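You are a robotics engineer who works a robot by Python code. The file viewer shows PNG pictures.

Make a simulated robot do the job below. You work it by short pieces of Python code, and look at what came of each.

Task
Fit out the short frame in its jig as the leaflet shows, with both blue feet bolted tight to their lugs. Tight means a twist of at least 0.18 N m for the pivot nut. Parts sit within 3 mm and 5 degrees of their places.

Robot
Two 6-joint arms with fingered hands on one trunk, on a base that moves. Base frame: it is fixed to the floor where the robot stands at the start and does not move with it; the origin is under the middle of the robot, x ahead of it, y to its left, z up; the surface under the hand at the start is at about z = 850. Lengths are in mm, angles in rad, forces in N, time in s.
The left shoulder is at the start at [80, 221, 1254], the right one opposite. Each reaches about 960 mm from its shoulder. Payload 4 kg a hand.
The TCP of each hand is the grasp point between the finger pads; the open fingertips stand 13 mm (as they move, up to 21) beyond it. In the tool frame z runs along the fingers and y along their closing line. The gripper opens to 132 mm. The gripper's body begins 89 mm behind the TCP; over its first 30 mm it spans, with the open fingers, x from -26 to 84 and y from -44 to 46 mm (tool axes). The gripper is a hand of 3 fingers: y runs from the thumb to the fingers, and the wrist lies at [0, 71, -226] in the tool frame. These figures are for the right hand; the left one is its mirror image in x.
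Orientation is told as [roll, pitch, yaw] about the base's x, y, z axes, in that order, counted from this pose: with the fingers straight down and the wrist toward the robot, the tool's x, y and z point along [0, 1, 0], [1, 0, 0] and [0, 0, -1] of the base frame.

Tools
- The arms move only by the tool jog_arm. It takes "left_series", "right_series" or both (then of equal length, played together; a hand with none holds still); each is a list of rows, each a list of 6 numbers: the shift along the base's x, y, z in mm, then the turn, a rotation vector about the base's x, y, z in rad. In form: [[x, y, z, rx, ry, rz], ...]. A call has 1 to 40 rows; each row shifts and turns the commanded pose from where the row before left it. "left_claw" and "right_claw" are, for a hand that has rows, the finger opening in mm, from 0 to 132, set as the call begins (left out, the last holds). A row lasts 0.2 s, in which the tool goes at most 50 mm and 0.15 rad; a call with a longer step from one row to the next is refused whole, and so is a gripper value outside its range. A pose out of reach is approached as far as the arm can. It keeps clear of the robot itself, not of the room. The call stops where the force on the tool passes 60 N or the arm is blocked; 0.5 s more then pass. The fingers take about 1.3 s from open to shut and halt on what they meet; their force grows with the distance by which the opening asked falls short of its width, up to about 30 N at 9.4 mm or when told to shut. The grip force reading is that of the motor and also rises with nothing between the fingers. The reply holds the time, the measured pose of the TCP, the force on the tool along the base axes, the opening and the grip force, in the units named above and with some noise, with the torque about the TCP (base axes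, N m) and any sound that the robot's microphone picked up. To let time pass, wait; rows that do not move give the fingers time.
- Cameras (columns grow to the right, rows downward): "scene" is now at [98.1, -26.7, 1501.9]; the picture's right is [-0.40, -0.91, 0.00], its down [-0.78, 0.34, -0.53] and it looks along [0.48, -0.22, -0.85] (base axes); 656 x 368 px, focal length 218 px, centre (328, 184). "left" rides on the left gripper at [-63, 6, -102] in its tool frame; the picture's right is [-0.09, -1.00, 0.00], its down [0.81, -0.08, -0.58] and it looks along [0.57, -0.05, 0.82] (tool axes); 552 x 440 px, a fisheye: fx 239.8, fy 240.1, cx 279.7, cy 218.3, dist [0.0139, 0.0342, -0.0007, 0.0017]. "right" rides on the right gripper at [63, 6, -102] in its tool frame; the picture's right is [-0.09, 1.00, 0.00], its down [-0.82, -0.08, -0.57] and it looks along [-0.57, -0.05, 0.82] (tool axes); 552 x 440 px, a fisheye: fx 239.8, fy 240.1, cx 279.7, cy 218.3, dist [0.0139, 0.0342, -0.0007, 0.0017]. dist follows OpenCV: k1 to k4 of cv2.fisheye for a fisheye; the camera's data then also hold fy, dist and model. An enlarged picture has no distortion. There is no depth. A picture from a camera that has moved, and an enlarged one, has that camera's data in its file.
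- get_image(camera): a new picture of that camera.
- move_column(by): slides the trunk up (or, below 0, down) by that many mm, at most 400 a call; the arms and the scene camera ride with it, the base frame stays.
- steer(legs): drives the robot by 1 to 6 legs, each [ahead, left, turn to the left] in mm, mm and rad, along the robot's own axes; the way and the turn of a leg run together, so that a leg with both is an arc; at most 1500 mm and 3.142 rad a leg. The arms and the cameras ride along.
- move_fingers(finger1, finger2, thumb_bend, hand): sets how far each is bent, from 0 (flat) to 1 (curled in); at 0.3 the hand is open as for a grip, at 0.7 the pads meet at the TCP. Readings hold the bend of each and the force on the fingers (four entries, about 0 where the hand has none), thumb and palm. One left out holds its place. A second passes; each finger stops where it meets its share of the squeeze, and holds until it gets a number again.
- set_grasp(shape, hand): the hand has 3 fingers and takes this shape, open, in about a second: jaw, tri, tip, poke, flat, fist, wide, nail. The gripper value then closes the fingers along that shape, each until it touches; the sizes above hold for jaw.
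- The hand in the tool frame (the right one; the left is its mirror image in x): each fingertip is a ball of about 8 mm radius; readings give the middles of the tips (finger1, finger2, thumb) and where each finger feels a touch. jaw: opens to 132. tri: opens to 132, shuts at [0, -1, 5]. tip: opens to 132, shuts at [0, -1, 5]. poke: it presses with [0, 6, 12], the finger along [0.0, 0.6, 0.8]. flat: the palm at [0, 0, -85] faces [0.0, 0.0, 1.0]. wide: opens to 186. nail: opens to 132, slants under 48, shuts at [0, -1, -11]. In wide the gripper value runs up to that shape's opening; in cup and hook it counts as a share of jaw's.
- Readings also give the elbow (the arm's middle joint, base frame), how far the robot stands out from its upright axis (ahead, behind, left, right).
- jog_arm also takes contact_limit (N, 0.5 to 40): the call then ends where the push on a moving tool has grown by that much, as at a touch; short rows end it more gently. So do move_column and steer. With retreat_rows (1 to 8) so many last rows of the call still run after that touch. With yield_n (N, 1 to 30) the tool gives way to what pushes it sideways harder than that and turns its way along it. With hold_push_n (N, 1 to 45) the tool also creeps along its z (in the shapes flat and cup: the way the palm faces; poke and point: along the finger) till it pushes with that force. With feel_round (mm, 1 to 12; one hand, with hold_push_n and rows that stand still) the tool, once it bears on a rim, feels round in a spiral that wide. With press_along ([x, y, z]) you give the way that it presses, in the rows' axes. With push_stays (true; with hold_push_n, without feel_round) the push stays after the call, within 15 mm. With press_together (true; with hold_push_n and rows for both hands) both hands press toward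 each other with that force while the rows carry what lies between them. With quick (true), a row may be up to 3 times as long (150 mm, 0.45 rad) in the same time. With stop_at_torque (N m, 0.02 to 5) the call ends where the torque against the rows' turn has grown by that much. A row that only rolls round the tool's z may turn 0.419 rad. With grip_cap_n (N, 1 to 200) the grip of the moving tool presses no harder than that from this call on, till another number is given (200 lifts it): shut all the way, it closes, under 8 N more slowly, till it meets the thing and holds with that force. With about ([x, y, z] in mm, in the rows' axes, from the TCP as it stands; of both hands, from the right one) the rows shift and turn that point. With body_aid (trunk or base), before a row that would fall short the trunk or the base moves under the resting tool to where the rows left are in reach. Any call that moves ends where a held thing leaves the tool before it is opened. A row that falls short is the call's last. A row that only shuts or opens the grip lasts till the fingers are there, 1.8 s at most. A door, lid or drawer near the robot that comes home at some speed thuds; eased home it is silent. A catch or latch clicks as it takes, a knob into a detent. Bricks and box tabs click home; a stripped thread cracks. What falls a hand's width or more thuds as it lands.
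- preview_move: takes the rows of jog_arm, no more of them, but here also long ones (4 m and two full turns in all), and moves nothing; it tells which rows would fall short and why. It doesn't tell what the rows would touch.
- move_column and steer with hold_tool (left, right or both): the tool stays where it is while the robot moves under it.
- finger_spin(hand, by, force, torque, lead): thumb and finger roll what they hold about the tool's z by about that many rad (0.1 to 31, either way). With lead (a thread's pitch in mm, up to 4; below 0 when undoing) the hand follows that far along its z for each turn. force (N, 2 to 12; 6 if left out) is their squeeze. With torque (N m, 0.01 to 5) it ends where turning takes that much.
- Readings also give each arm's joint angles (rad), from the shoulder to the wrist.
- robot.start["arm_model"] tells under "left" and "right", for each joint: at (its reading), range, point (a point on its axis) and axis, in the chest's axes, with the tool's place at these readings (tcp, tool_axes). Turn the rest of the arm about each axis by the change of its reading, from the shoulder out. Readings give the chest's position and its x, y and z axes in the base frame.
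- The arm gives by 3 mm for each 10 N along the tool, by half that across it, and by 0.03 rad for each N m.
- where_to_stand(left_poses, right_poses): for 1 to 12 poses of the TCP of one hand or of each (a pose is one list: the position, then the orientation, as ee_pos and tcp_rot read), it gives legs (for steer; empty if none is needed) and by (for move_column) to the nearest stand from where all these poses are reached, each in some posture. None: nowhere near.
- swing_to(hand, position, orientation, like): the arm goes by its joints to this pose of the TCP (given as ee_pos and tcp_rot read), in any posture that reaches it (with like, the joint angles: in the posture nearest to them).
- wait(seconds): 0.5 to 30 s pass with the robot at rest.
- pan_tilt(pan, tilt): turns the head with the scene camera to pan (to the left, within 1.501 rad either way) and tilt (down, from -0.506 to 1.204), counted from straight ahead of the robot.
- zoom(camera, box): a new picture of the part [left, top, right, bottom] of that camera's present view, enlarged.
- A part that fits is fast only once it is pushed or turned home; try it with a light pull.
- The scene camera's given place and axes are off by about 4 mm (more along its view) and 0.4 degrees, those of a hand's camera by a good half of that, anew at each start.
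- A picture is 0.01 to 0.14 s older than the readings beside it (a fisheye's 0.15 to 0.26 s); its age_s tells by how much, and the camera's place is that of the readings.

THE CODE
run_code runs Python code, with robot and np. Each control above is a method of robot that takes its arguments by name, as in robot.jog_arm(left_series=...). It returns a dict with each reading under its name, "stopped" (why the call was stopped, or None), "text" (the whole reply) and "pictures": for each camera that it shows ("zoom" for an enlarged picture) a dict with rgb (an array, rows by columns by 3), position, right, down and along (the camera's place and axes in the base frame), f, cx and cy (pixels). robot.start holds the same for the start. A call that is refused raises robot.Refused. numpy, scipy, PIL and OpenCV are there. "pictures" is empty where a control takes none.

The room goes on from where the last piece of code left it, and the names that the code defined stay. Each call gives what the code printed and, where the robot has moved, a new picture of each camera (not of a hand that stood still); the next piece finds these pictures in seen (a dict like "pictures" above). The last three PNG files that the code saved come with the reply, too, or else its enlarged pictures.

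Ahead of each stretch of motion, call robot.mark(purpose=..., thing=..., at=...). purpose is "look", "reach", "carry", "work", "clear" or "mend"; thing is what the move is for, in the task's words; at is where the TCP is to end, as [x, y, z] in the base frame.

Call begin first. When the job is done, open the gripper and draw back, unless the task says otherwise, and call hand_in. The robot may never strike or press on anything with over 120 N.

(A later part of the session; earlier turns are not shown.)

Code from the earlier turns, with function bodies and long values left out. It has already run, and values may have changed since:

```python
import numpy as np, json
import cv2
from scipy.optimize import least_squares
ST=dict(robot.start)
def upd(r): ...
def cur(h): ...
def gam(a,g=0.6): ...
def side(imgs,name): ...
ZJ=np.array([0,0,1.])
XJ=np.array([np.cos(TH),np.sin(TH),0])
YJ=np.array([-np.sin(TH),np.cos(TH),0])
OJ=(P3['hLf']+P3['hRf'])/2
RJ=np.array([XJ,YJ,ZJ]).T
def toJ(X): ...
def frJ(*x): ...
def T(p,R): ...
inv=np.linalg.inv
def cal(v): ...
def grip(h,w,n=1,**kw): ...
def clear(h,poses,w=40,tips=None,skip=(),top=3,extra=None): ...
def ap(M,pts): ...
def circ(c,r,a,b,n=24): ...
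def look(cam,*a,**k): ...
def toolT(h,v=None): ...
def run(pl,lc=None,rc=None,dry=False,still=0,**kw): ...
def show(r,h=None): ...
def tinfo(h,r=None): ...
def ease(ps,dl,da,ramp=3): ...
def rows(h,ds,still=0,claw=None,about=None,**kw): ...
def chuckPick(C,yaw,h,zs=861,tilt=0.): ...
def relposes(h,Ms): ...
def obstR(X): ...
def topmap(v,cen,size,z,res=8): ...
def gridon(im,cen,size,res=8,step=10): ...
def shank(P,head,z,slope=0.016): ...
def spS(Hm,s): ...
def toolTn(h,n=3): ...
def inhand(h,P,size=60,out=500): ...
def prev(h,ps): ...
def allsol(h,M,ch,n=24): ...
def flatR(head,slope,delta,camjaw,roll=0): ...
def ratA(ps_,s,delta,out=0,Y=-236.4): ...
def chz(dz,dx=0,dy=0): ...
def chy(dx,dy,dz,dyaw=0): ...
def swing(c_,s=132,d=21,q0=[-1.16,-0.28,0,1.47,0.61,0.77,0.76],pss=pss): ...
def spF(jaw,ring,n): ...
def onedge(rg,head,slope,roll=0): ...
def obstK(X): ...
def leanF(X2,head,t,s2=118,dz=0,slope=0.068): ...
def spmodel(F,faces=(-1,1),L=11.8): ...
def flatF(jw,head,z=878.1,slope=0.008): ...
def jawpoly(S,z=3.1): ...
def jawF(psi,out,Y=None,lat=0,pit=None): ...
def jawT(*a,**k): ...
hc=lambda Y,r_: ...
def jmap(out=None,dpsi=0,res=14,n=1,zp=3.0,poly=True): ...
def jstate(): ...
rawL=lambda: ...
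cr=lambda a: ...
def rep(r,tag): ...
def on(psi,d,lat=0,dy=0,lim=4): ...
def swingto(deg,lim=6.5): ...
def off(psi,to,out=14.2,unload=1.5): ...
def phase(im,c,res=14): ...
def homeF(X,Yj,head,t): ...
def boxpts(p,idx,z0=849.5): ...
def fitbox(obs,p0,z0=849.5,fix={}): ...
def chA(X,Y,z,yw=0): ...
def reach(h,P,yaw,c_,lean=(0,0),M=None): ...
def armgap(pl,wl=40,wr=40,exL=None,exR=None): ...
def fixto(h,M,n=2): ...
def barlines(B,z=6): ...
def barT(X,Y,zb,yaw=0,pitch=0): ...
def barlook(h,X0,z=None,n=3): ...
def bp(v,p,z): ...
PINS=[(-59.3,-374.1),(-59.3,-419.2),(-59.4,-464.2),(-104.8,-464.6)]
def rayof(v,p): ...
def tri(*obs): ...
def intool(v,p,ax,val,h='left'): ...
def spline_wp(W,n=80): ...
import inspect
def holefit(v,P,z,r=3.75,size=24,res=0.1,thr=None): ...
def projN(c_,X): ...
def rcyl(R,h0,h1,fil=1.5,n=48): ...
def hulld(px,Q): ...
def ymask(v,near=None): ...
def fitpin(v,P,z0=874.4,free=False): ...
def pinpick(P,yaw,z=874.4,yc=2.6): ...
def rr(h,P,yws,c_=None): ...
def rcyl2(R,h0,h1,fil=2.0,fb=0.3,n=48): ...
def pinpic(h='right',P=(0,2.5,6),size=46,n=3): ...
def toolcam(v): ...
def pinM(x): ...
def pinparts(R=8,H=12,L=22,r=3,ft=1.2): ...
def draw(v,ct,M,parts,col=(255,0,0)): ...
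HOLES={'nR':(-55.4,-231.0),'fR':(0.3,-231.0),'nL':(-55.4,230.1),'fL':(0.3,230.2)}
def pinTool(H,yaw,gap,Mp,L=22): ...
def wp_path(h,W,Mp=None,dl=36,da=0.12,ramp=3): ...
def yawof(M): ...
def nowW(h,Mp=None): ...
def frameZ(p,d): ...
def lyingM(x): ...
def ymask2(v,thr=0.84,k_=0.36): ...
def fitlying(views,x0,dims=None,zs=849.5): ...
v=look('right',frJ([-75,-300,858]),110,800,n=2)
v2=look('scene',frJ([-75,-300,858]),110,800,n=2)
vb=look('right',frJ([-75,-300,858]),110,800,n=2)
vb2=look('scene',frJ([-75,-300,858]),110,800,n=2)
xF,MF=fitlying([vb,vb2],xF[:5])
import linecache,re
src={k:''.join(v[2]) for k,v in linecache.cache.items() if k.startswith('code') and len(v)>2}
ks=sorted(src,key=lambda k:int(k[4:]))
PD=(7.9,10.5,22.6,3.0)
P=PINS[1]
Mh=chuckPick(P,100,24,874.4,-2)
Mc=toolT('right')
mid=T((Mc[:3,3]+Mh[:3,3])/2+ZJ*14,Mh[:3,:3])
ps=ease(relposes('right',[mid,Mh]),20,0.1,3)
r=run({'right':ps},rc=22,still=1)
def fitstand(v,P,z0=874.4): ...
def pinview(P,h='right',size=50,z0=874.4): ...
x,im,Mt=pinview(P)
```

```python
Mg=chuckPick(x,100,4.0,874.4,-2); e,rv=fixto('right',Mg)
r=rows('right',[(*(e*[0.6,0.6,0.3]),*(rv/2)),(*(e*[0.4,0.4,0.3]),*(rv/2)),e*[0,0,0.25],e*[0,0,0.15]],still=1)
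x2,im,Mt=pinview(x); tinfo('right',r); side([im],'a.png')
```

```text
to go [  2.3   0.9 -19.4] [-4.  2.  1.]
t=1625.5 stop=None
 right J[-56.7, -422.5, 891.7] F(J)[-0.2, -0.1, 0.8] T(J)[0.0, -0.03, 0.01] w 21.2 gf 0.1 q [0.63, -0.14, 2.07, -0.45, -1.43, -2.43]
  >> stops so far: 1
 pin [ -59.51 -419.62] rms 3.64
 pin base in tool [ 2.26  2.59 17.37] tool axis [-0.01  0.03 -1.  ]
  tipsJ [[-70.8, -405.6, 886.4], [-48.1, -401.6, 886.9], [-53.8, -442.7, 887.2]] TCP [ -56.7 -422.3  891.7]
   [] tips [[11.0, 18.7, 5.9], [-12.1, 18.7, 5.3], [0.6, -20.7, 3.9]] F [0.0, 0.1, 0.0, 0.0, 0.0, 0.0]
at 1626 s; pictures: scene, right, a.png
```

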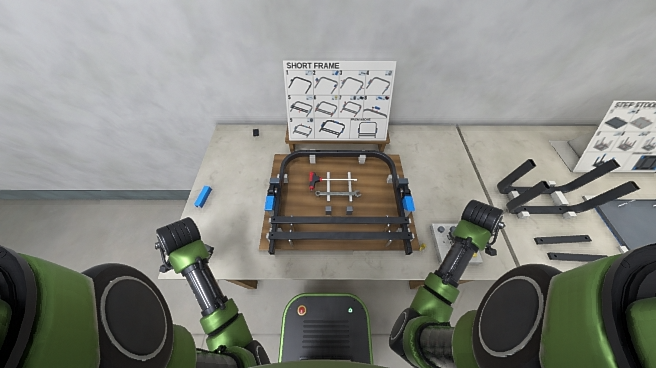

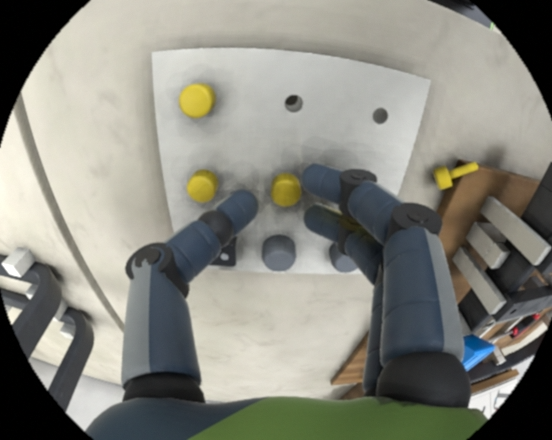

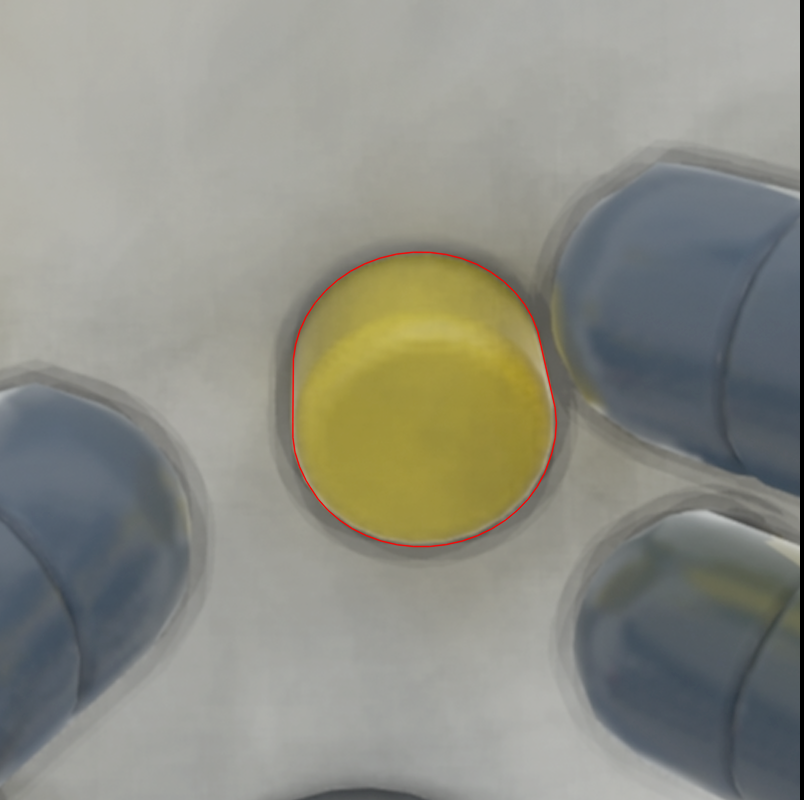

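```python
r=rows('right',[(-1.2,-0.2,-1),(-0.6,-0.1,-1.2),(0,0,-1.2),(0,0,-1.2),(0,0,-1.2),(0,0,-1.2)],contact_limit=3)
x2,im,Mt=pinview(x); tinfo('right',r); side([im],'a.png')
```

```text
t=1627.0 stop=stopped in row 5 (right hand): the force on the tool changed by as much as was asked; the commanded pose now lies on the row's line, as far along as the tool got
 right J[-58.3, -422.1, 889.6] F(J)[0.1, 0.5, 1.4] T(J)[0.0, -0.01, 0.01] w 21.6 gf 0.2 q [0.63, -0.14, 2.07, -0.45, -1.42, -2.43]
  >> stops so far: 1 | stopped in row 5 (right hand): the force on the tool changed by as much as was asked; the commanded pose now lies on the row's line, as far along as the tool got
 pin [ -58.08 -419.37] rms 1.77
 pin base in tool [-0.6   2.5  15.49] tool axis [-0.01  0.03 -1.  ]
  tipsJ [[-72.3, -405.7, 884.5], [-49.5, -401.7, 885.1], [-55.2, -442.7, 885.3]] TCP [ -58.2 -422.4  889.8]
   ['right_touch: [-, -, [0.6, -20.9, 13.8]]'] tips [[11.0, 18.7, 5.9], [-12.1, 18.7, 5.3], [0.6, -20.7, 3.9]] F [0.1, 0.0, 0.0, 0.1, 1.3, 0.0]
at 1627 s; pictures: scene, a.png
```

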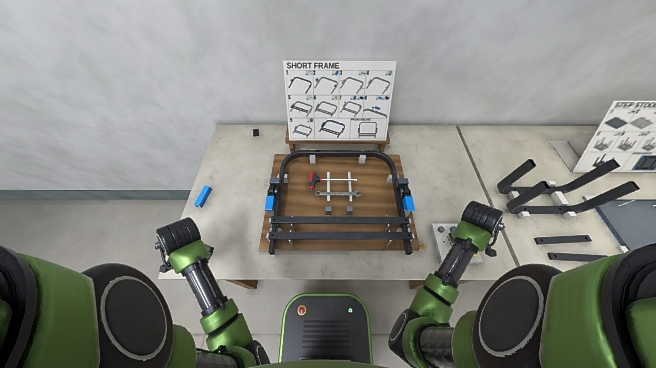

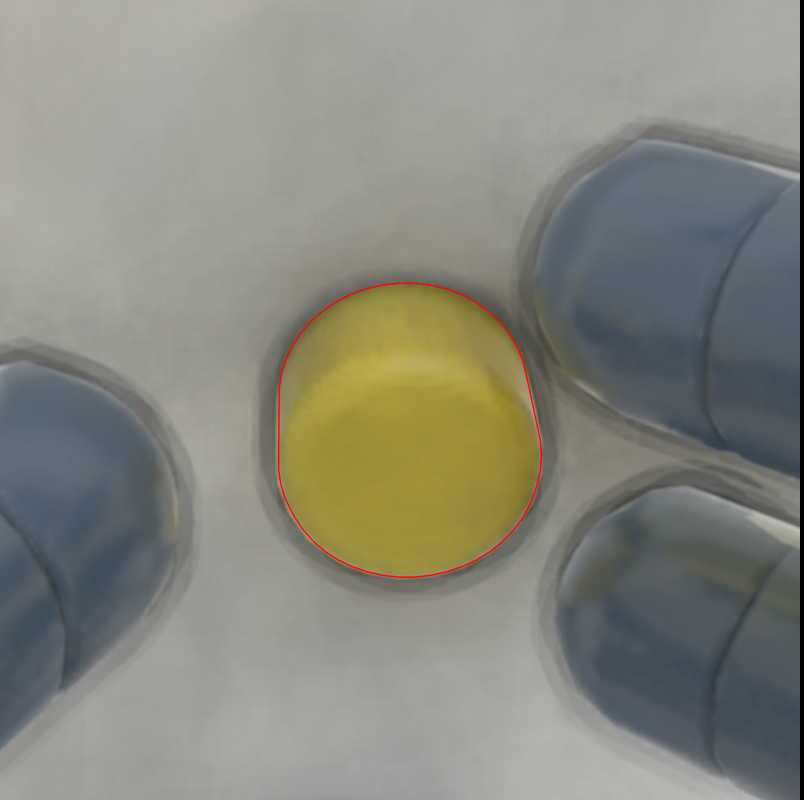

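```python
r=grip('right',0,2,grip_cap_n=6); tinfo('right',r)
v=look('right',frJ([x[0],x[1],880]),50,800,n=2); side([gam(v['rgb'],0.7)],'a.png')
```

```text
t=1628.3 stop=None
 right J[-58.7, -421.8, 889.6] F(J)[0.2, -0.4, 0.7] T(J)[-0.01, 0.01, -0.02] w 4.4 gf 5.6 q [0.63, -0.14, 2.07, -0.45, -1.42, -2.43]
  >> stops so far: 1
  tips [[12.5, 8.7, 6.2], [-12.3, 10.6, 5.4], [0.5, -12.8, 4.3]] forces [3.1, 2.8, 0.0, 0.1, 5.7, 0.0]
  tipsJ [[-72.4, -415.4, 883.9], [-48.3, -409.2, 884.7], [-56.8, -434.5, 885.1]] TCP [ -58.5 -422.   889.8]
   ['right_touch: [[7.2, 6.1, 6.3], [-6.7, 6.0, 6.2], [-0.2, -4.9, 6.5]]'] tips [[12.5, 8.7, 6.2], [-12.3, 10.6, 5.4], [0.5, -12.8, 4.3]] F [3.1, 2.8, 0.0, 0.1, 5.7, 0.0]
at 1628 s; pictures: scene, right, a.png
```

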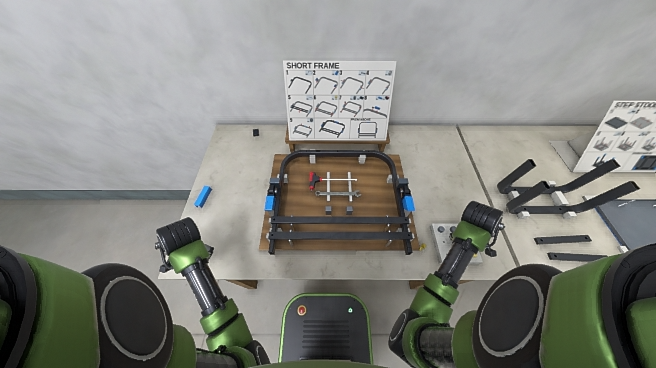

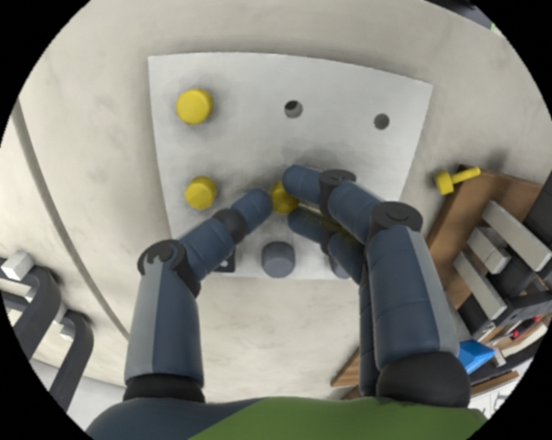

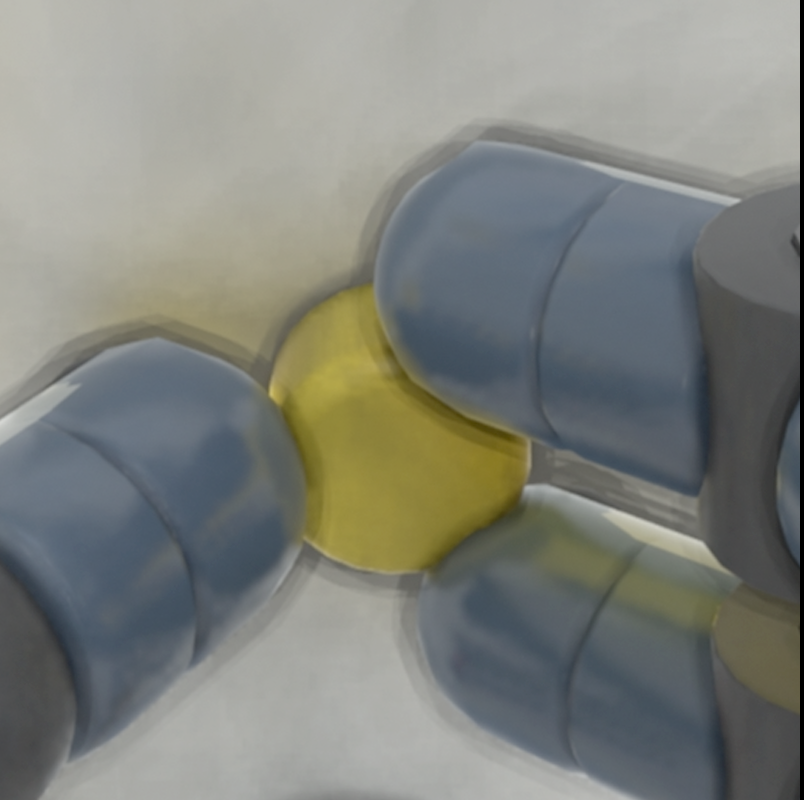

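```python
robot.mark(purpose="carry", thing="yellow pin", at=frJ([-55,-231,950]).tolist())
r=rows('right',[(0,0,2),(0,0,6),(0,0,9),(0,0,9),(0,0,5)]); tinfo('right',r)
def inhandpin(x0=(0.2,2.7,15.3,0.035,0),h='right',show_=True,x_prior=0.2):
    Mt=toolT(h); v=look(h,ap(Mt,[[0,2.5,22]])[0],46,900,n=3); ct=toolcam(v); im=v['rgb'].astype(np.float32)
    c=ymask2(v,k_=0.3); dark=((im[...,2]>im[...,0]+6)&(im[...,0]<110)).astype(np.uint8); near=cv2.dilate(dark,np.ones((25,25),np.uint8))
    c=np.array([p for p in c[::3] if not near[int(p[1]),int(p[0])]]); a,b=pinparts(*PD,ft=0.9)
    def res(x):
        M=pinM(x); return np.r_[np.minimum(hulld(projN(ct,ap(M,a)),c),hulld(projN(ct,ap(M,b)),c)),(ap(M,[[0,0,-9]])[0][0]-x_prior)*25]
    s=least_squares(res,x0,x_scale=[1,1,1,.02,.02],loss='soft_l1',f_scale=3); M=pinM(s.x)
    print(' pin in hand',s.x[:3].round(2),np.degrees(s.x[3:5]).round(1),'rms',np.sqrt(np.mean(s.fun**2)).round(2),'tip',ap(M,[[0,0,PD[2]]])[0].round(1))
    o=draw(v,ct,M,(a,b))
    for p in c: o[int(p[1]),int(p[0])]=(0,255,0)
    if show_: side([o],'a.png')
    return M,s.x,o
Mpin,xp,_=inhandpin()
```

```text
t=1629.8 stop=None
 right J[-59.6, -421.8, 919.9] F(J)[0.2, 0.3, 0.4] T(J)[-0.01, -0.03, -0.02] w 4.4 gf 5.9 q [0.63, -0.12, 2.14, -0.44, -1.51, -2.47]
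  >> stops so far: 1
  tipsJ [[-73.0, -415.6, 914.5], [-48.9, -409.5, 915.3], [-57.4, -434.8, 915.7]] TCP [ -59.1 -422.2  920.4]
   ['right_touch: [[6.6, 6.7, 6.5], [-6.7, 6.3, 5.6], [-0.3, -4.8, 6.3]]'] tips [[12.5, 8.7, 6.2], [-12.3, 10.6, 5.4], [0.5, -12.8, 4.3]] F [3.4, 2.9, 0.0, 0.0, 5.7, 0.0]
 pin in hand [-6.7   1.17 24.61] [0.3 2.4] rms 32.42 tip [-5.7  1.  47.2]
at 1630 s; pictures: scene, right, a.png
```

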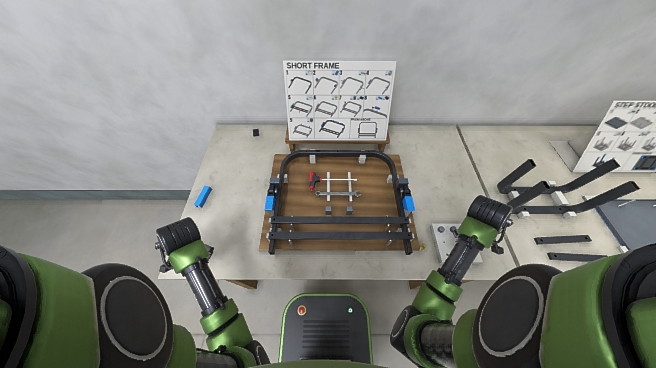

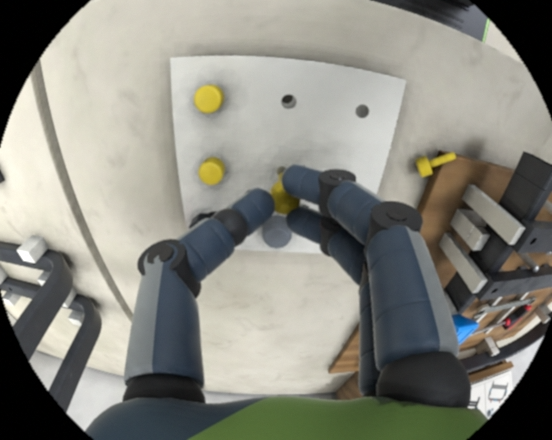

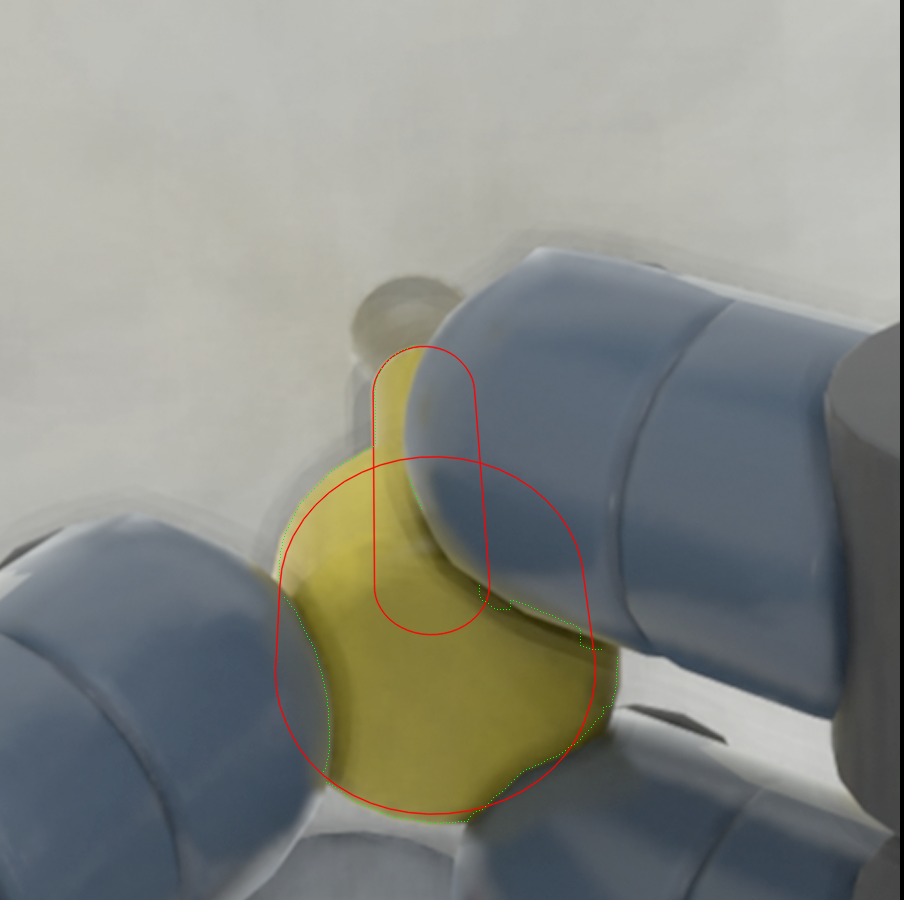

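```python
def inhandpin(x0=(0.2,2.7,15.3,0.035,0),h='right',show_=True,x_prior=0.0):
    Mt=toolT(h); v=look(h,ap(Mt,[[0,2.5,22]])[0],46,900,n=3); ct=toolcam(v); im=cv2.GaussianBlur(v['rgb'].astype(np.float32),(0,0),1.5)
    c=ymask2(v,k_=0.22); t=np.roll(c,-6,0)-np.roll(c,6,0); t/=np.linalg.norm(t,axis=1)[:,None]+1e-9; nrm=np.c_[-t[:,1],t[:,0]]
    if ((c-c.mean(0))*nrm).sum()<0: nrm=-nrm
    o_=np.clip(c+nrm*12,0,899).astype(int); px=im[o_[:,1],o_[:,0]]; ok=(px.min(1)>115)
    ok=ok&np.roll(ok,8)&np.roll(ok,-8); c=c[ok][::2]; a,b=pinparts(*PD,ft=0.9)
    def res(x):
        M=pinM(x); return np.r_[np.minimum(hulld(projN(ct,ap(M,a)),c),hulld(projN(ct,ap(M,b)),c)),np.repeat((ap(M,[[0,0,-9]])[0][0]-x_prior)*6,12)]
    s=least_squares(res,x0,x_scale=[1,1,1,.02,.02],loss='soft_l1',f_scale=3); M=pinM(s.x)
    print(' pin in hand',s.x[:3].round(2),np.degrees(s.x[3:5]).round(1),'rms',np.sqrt(np.mean(s.fun**2)).round(2),'tip',ap(M,[[0,0,PD[2]]])[0].round(1))
    o=draw(v,ct,M,(a,b))
    for p in c: o[int(p[1]),int(p[0])]=(0,255,0)
    if show_: side([o],'a.png')
    return M,s.x,o
Mpin,xp,_=inhandpin()
```

```text
pin in hand [-0.72  1.86 14.07] [ 0.7 -4.5] rms 0.51 tip [-2.5  1.6 36.6]
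at 1630 s; pictures: a.png
```

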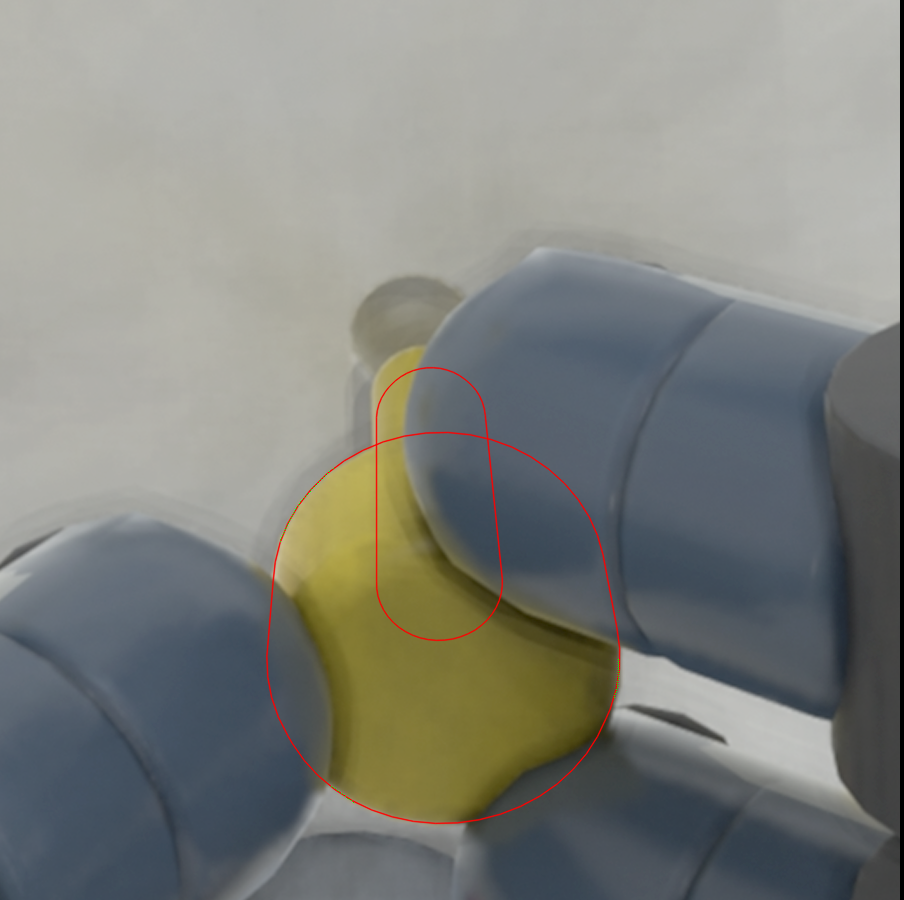

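```python
s_=inspect.getsource(inhandpin).replace("ok=(px.min(1)>115)","ok=(px.min(1)>70)&(px[:,0]>=px[:,2]-2)&((px.min(1)>115)|(c[:,1]<450))")
exec(s_)
Mpin,xp,_=inhandpin()
```

```text
pin in hand [-0.58  1.88 14.56] [0.9 1. ] rms 5.25 tip [-0.2  1.5 37.2]
at 1630 s; pictures: a.png
```

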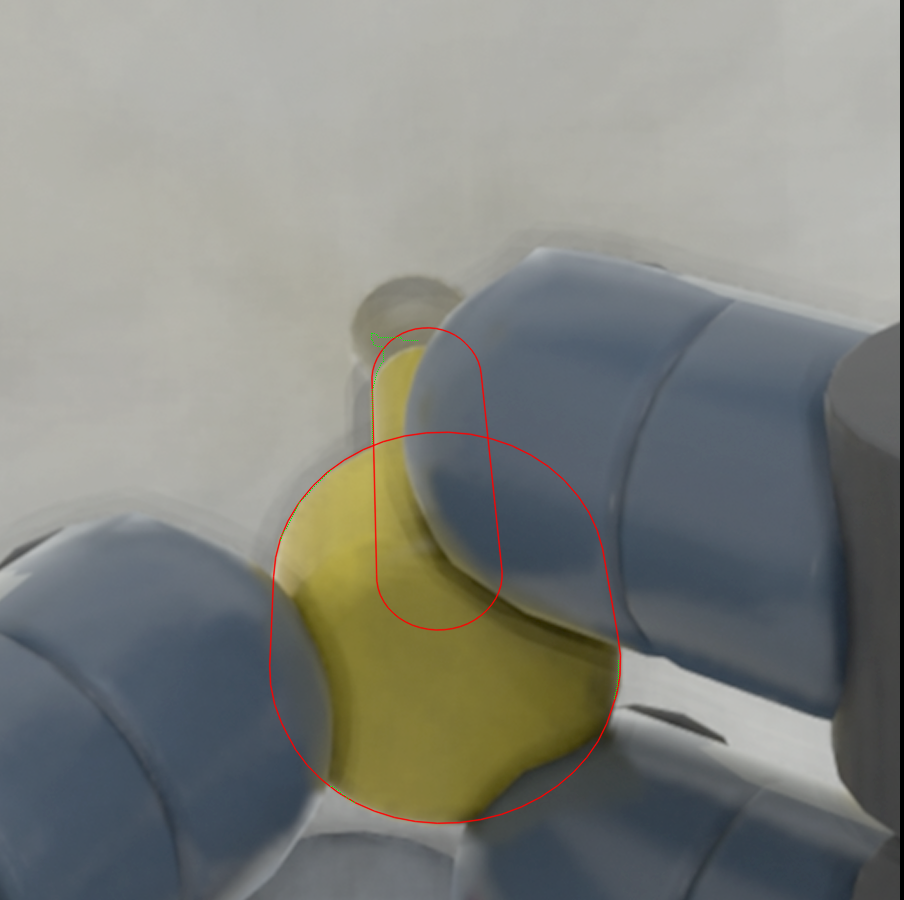

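```python
exec(s_.replace("k_=0.22","k_=0.33"))
Mpin=pinM([-0.64,1.87,14.3,0.015,-0.028])
def holeview(H,Mp,L=22.6,size=40,z=934):
    Mt=toolT('right'); v=look('right',(ap(Mt@Mp,[[0,0,L-6]])[0]+frJ([H[0],H[1],z]))/2,size,900,n=3); ct=toolcam(v); Mt=toolT('right',v)
    im=draw(v,ct,Mp,pinparts(*PD,ft=0.9)); hp=projN(cal(v),circ(frJ([H[0],H[1],z]),3.75,XJ,YJ)); cv2.polylines(im,[np.round((hp-0.5)*8).astype(np.int32)],True,(0,255,0),1,cv2.LINE_AA,3)
    tip=toJ(ap(Mt@Mp,[[0,0,L]])[0]); print(' tip J',tip.round(2),'axis',np.degrees(RJ.T@(Mt@Mp)[:3,2])[:2].round(1))
    tm=gridon(topmap(v,H,24,z,25),H,24,25,2); side([im,tm],'a.png'); return v,tip
H=HOLES['fR']; W0=nowW('right',Mpin); print(W0)
ps=wp_path('right',[W0,[-55,-392,940,102],[-35,-320,972,110],[-8,-255,974,118],[H[0],H[1],964,120]],Mpin,dl=26)
print(len(ps),[toJ(p).round().tolist() for p,_ in ps]); pinS=np.array([[0,2,z,3.5] for z in(20,27,34)]); clear('right',ps[1:],8,tips=ST['right_fingertips'],extra=pinS)
robot.mark(purpose="carry", thing="yellow pin", at=pinTool(H,120,-22,Mpin)[:3,3].round(1).tolist())
r=run({'right':ps},still=1); tinfo('right',r)
v,tip=holeview(H,Mpin)
```

```text
[ -58.89 -419.84  906.16   99.89]
13 [[-60.0, -422.0, 920.0], [-59.0, -418.0, 926.0], [-58.0, -411.0, 936.0], [-56.0, -399.0, 949.0], [-52.0, -379.0, 964.0], [-47.0, -357.0, 976.0], [-40.0, -335.0, 984.0], [-31.0, -312.0, 986.0], [-22.0, -289.0, 987.0], [-11.0, -265.0, 988.0], [-5.0, -249.0, 986.0], [-1.0, -238.0, 981.0], [1.0, -232.0, 978.0]]
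 clear right [('plate', (-2.8, 0, 55)), ('bar1', (6.1, 11, 55)), ('stopsR', (12.9, 11, 55))]
 right: 12 rows, ik err 0.0000, margins [1.24 0.34 0.22 2.25 0.21 0.53], end q [-0.01 -0.1   0.    2.3  -0.61 -1.79 -2.36], elbow zmin 1034
t=1632.6 stop=None
 right J[1.5, -233.0, 980.8] F(J)[-1.3, 0.7, -0.2] T(J)[-0.01, -0.01, 0.0] w 4.6 gf 5.8 q [0.0, -0.1, 2.31, -0.61, -1.79, -2.37]
  >> stops so far: 1
  right J [   1.5 -233.   980.8]  miss(J) [ 0.9 -0.6  3. ] rot miss [ 0. -1. -1.]
  tipsJ [[-13.2, -231.3, 976.6], [7.1, -217.9, 975.1], [7.7, -244.6, 976.2]] TCP [   1.9 -233.2  980.6]
   ['right_touch: [[6.2, 6.0, 6.2], [-7.4, 6.0, 6.0], [-0.3, -4.7, 5.7]]'] tips [[12.0, 9.1, 4.5], [-12.3, 10.6, 5.4], [0.5, -12.8, 4.3]] F [3.7, 3.1, 0.0, 0.1, 5.7, 0.0]
 tip J [   1.13 -231.29  943.74] axis [0.1 0. ]
at 1633 s; pictures: scene, right, a.png
```

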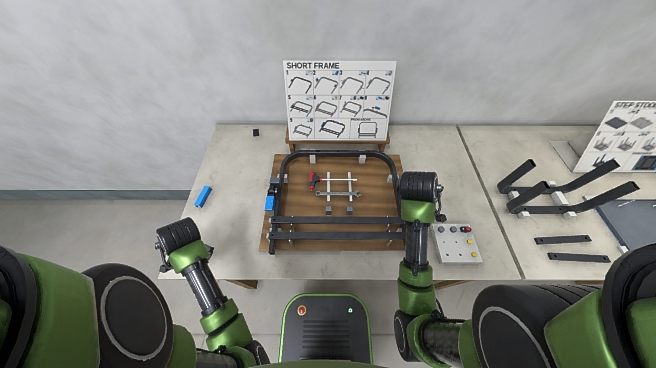

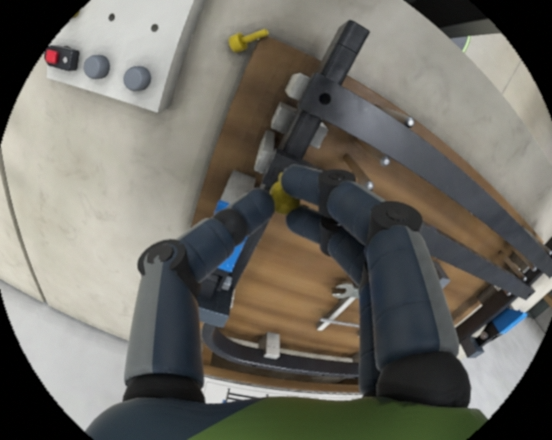

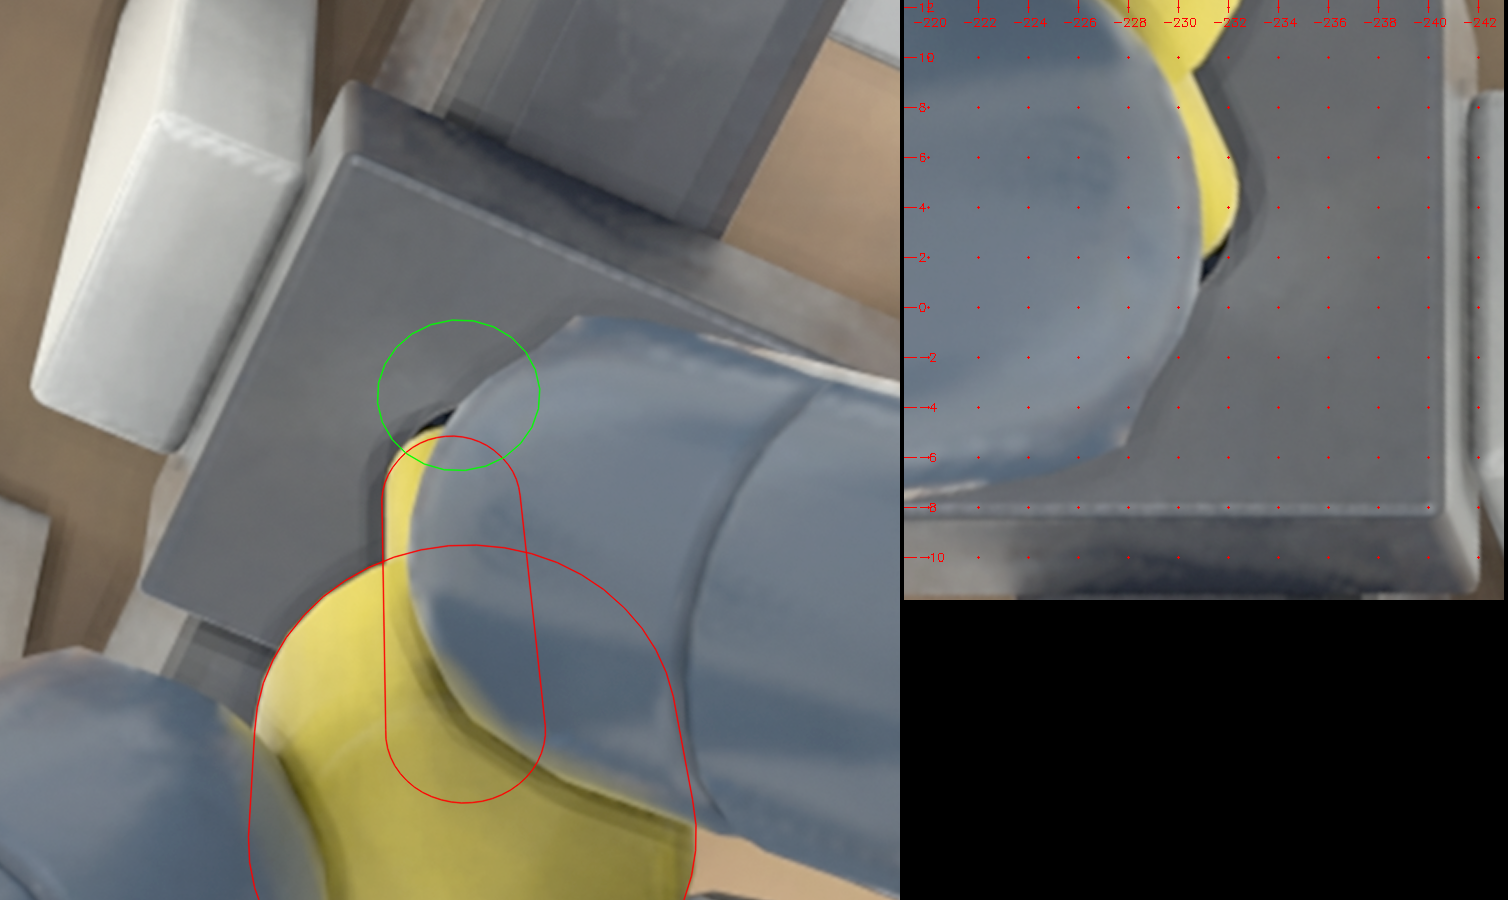

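```python
r=show(robot.wait(seconds=0.5),'right'); v,tip=holeview(H,Mpin)
```

```text
t=1633.1 stop=None
 right J[1.6, -233.0, 980.8] F(J)[0.5, 0.9, -0.5] T(J)[0.03, 0.0, 0.0] w 4.6 gf 6.5 q [0.0, -0.1, 2.31, -0.61, -1.79, -2.37]
  >> stops so far: 1
 tip J [   1.27 -231.22  943.76] axis [0.1 0.1]
at 1633 s; pictures: scene, a.png
```

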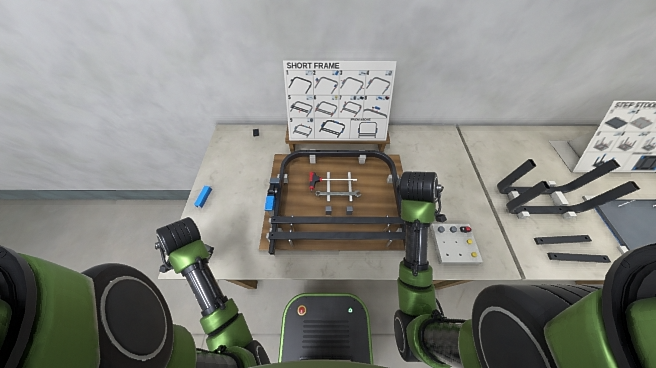

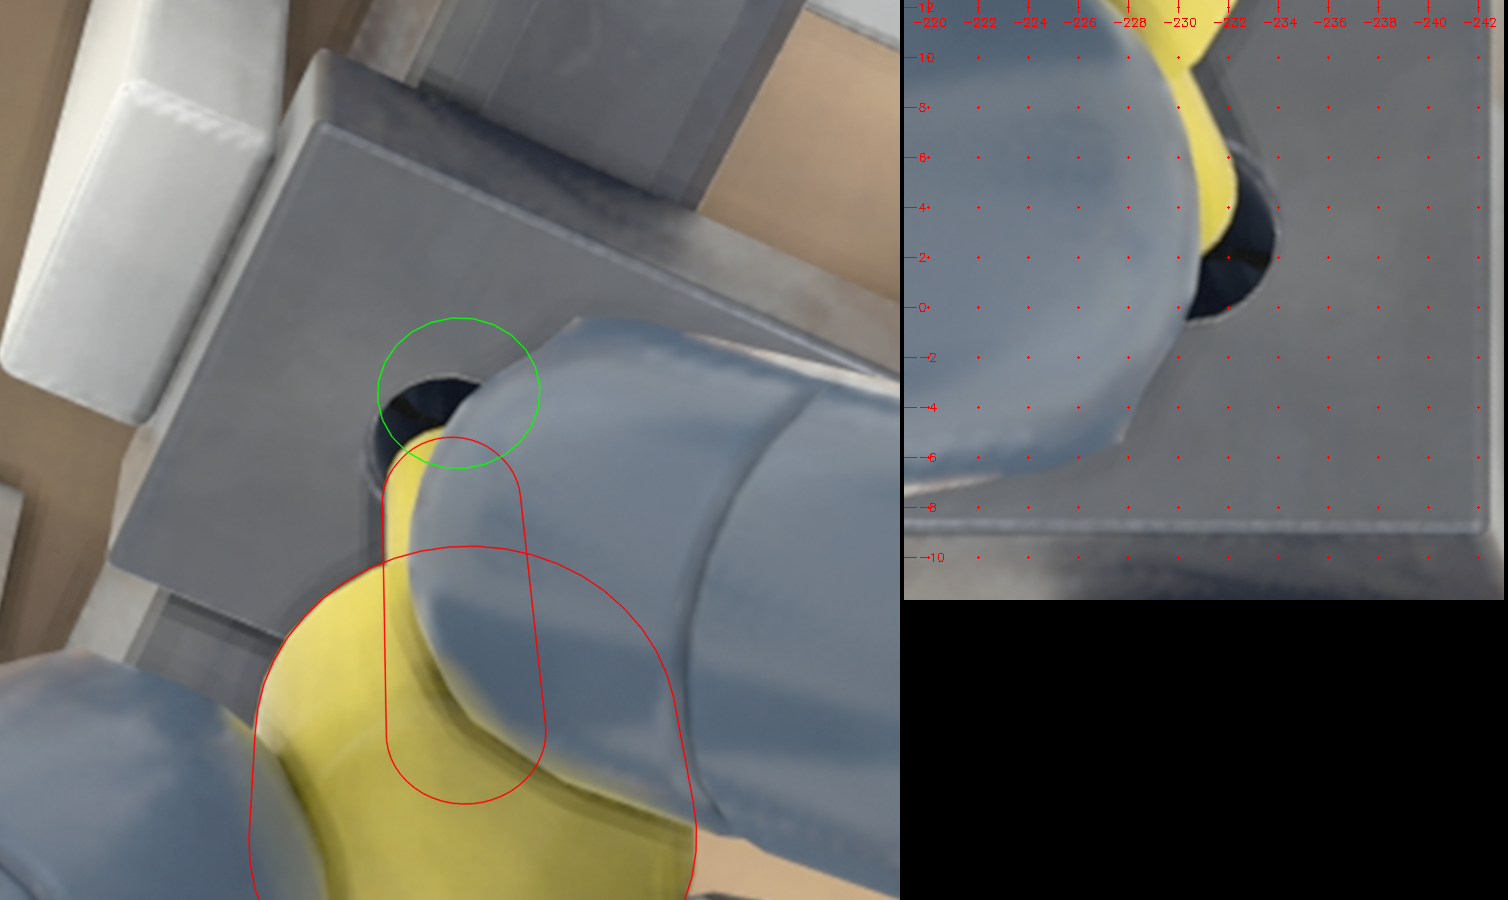

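```python
H2=HOLES['nR']; vb=look('right',frJ([H2[0],H2[1],934]),40,900,n=3)
side([gridon(topmap(vb,H2,30,934,25),H2,30,25,2),gridon(topmap(look('right',frJ([0,-231,934]),50,900,n=3),(2,-231),30,934,25),(2,-231),30,25,2)],'a.png'); print(toJ(cal(vb)['position']))
```

```text
[ -51.77 -260.15 1081.71]
at 1633 s; pictures: a.png
```

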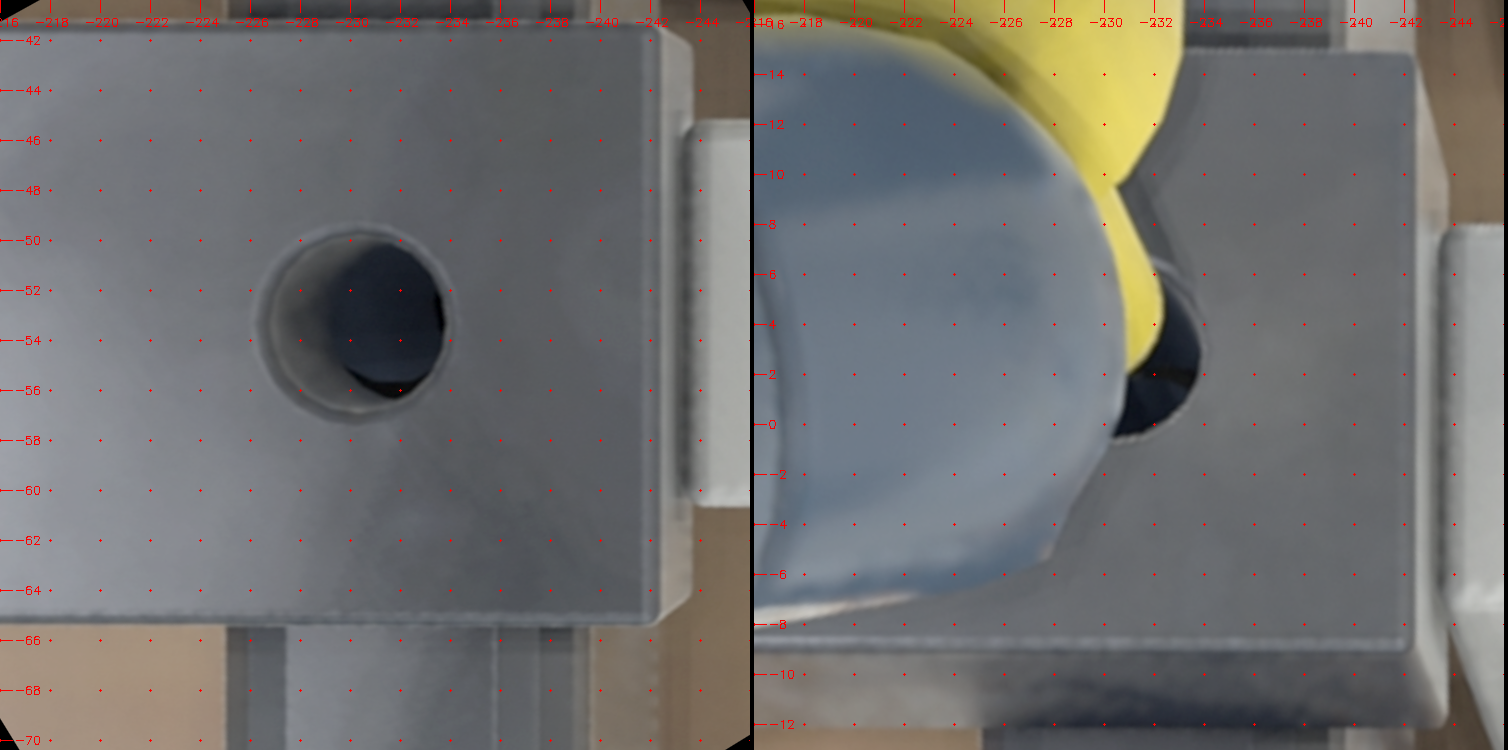

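```python
r=rows('right',[(0.8,0.5,-2.5),(0.2,0.1,-2.5)],still=3)
def holefind(H,Mp,H2,show_=True):
    """hole in the hand's own reckoning, from the bar's edges; two holes give the height"""
    v=look('right',frJ([H[0],H[1],934]),50,900,n=3); vb=look('right',frJ([H2[0],H2[1],934]),40,900,n=3); Mt=toolT('right',v); ct=toolcam(v)
    tip=toJ(ap(Mt@Mp,[[0,0,PD[2]]])[0]); print(' tip',tip.round(2),'cam',toJ(cal(v)['position']).round(1),'axis',np.degrees(RJ.T@(Mt@Mp)[:3,2])[:2].round(1))
    side([draw(v,ct,Mp,pinparts(*PD,ft=0.9))[200:700,200:700],gridon(topmap(v,H,28,934,25),H,28,25,2),gridon(topmap(vb,H2,28,934,25),H2,28,25,2)],'a.png'); return v,tip
v,tip=holefind(H,Mpin,H2)
```

```text
t=1634.1 stop=None
 right J[2.1, -233.9, 974.0] F(J)[-0.0, -0.6, -0.4] T(J)[0.04, -0.0, -0.01] w 4.6 gf 5.9 q [0.0, -0.11, 2.29, -0.6, -1.78, -2.36]
  >> stops so far: 1
 tip [   1.73 -232.04  937.41] cam [ -51.2 -261.  1075.4] axis [0.1 0.1]
at 1634 s; pictures: scene, right, a.png
```

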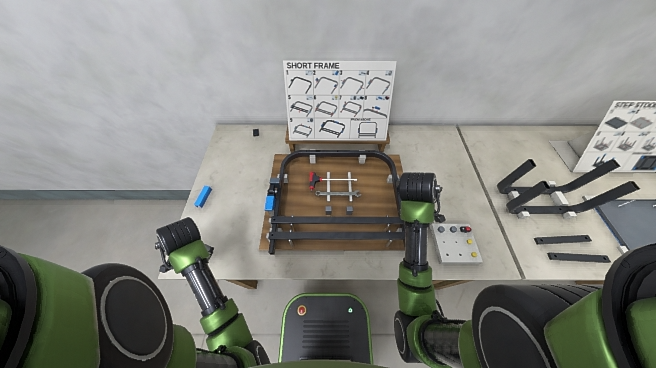

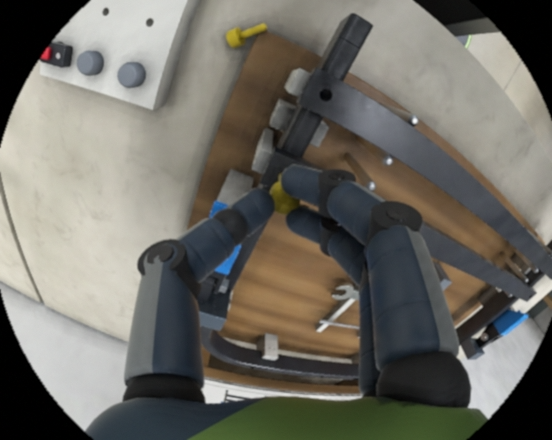

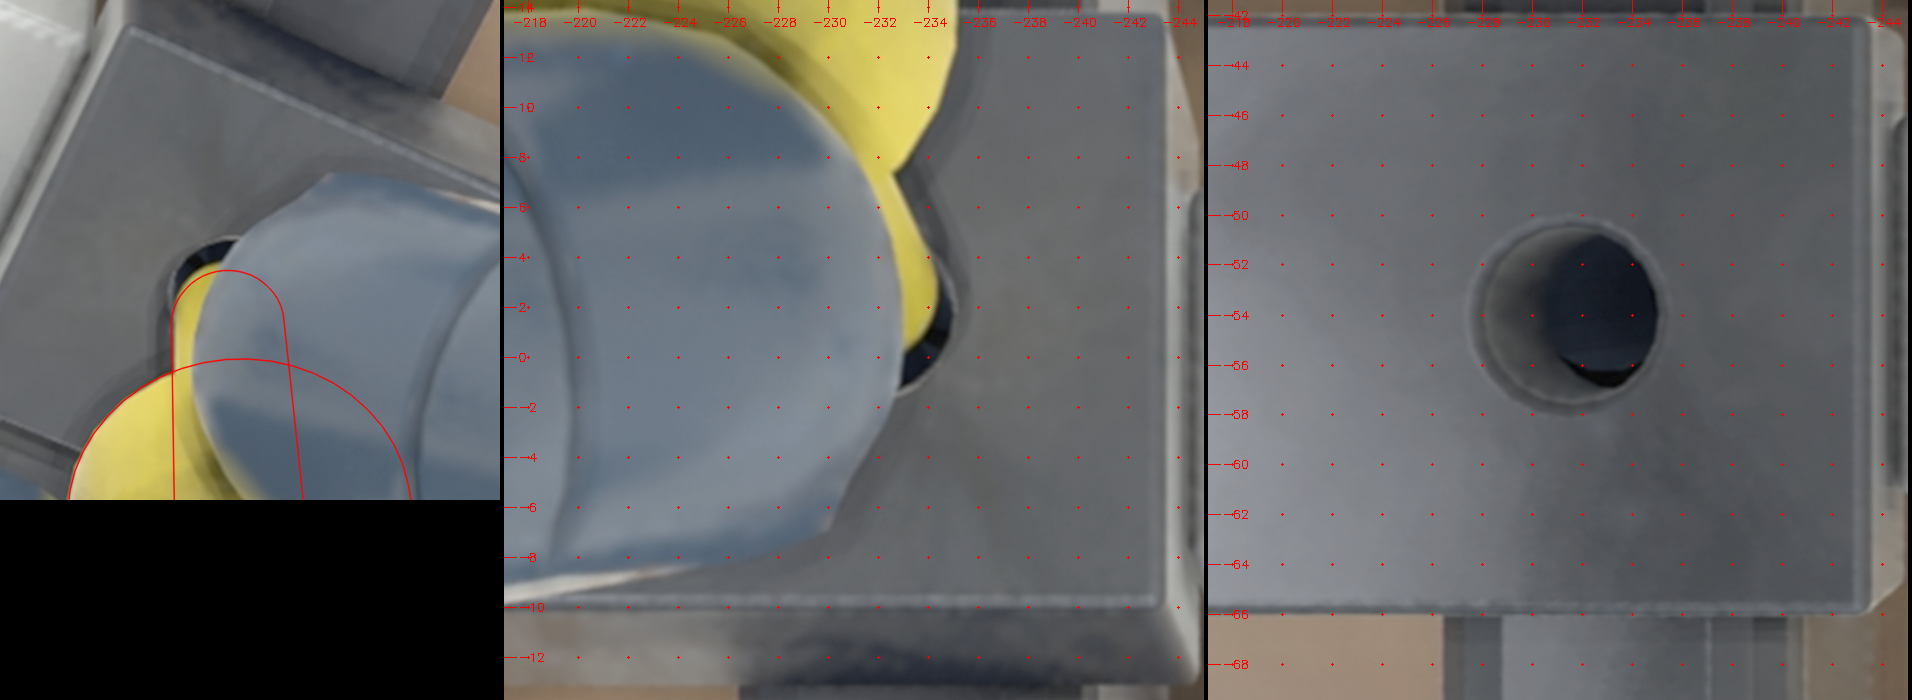

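```python
z0=toJ(cur('right')[0])[2]
r=rows('right',[(0.2,0.5,-1.5)]+[(0,0,-3)]*7,contact_limit=4); tinfo('right',r); print('went',z0-toJ(cur('right')[0])[2]); print([l for l in r['text'].split('\n') if 'sound' in l or 'heard' in l])
```

```text
t=1636.1 stop=None
 right J[2.7, -231.8, 951.9] F(J)[-0.3, -0.6, 1.1] T(J)[-0.0, 0.01, -0.02] w 4.6 gf 5.9 q [-0.0, -0.14, 2.25, -0.6, -1.72, -2.31]
  >> stops so far: 1
  tipsJ [[-12.3, -230.2, 947.8], [7.9, -216.8, 946.3], [8.6, -243.4, 947.3]] TCP [   2.8 -232.1  951.8]
   ['right_touch: [[7.4, 5.1, 6.0], [-6.7, 6.0, 5.8], [-0.1, -4.9, 5.5]]'] tips [[12.0, 9.1, 4.5], [-12.3, 10.6, 5.4], [0.5, -12.8, 4.3]] F [4.3, 2.9, 0.0, 0.1, 5.8, 0.0]
went 22.100000000000023
[]
at 1636 s; pictures: scene, right
```

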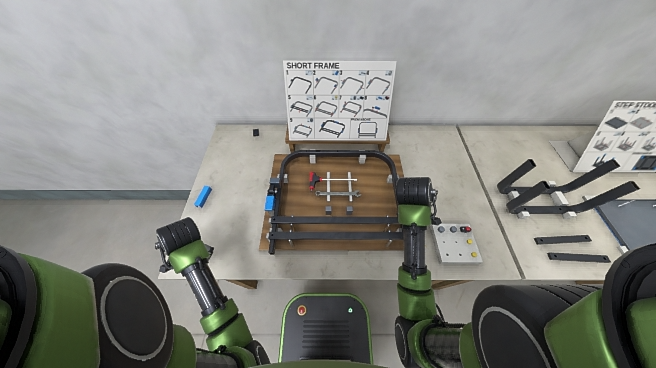

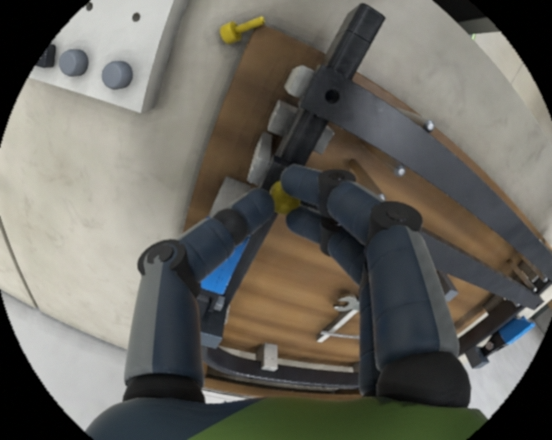

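```python
robot.mark(purpose="work", thing="yellow pin", at=frJ([2.7,-231.8,948]).tolist())
r=rows('right',[(0,0,-1)]*6,contact_limit=9); tinfo('right',r); print('went',z0-toJ(cur('right')[0])[2]); print(r['text'][-400:])
v=look('right',frJ([H[0],H[1],938]),50,900,n=2); side([gam(v['rgb'],0.7)],'a.png')
```

```text
t=1637.5 stop=None
 right J[1.5, -231.4, 948.5] F(J)[-2.1, -0.9, 6.1] T(J)[-0.0, 0.01, 0.02] w 5.1 gf 6.1 q [-0.0, -0.14, 2.24, -0.6, -1.71, -2.31]
  >> heard: snap | stops so far: 1
  tipsJ [[-13.2, -229.9, 944.8], [7.0, -216.4, 943.3], [7.7, -243.1, 944.4]] TCP [   1.9 -231.7  948.9]
   ['right_touch: [[7.0, 6.6, 4.9], [-9.1, 6.9, 7.1], [-1.1, -5.9, 7.5]]'] tips [[12.0, 9.1, 4.5], [-12.3, 10.6, 5.4], [0.5, -12.8, 4.3]] F [5.4, 4.9, 0.0, 0.1, 8.6, 0.0]
went 25.5
.0, -362.5, 1036.5]
right joints allow a turn about the tool's z of: [0.524, -0.698]
trunk travel left (down, up): [-664.0, 176.0]
robot x, y, heading: [48.2, -132.7, -0.145]
stands out: [451.0, 290.0, 503.0, 336.0]
chest position: [51.2, -133.9, 1411.6]
chest axes: [[0.9897, -0.143, -0.0006], [0.143, 0.9897, -0.0003], [0.0006, 0.0002, 1.0]]
head pan, tilt: [0.0, 1.009]
heard: snap
stops so far: 1
at 1638 s; pictures: scene, right, a.png
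```

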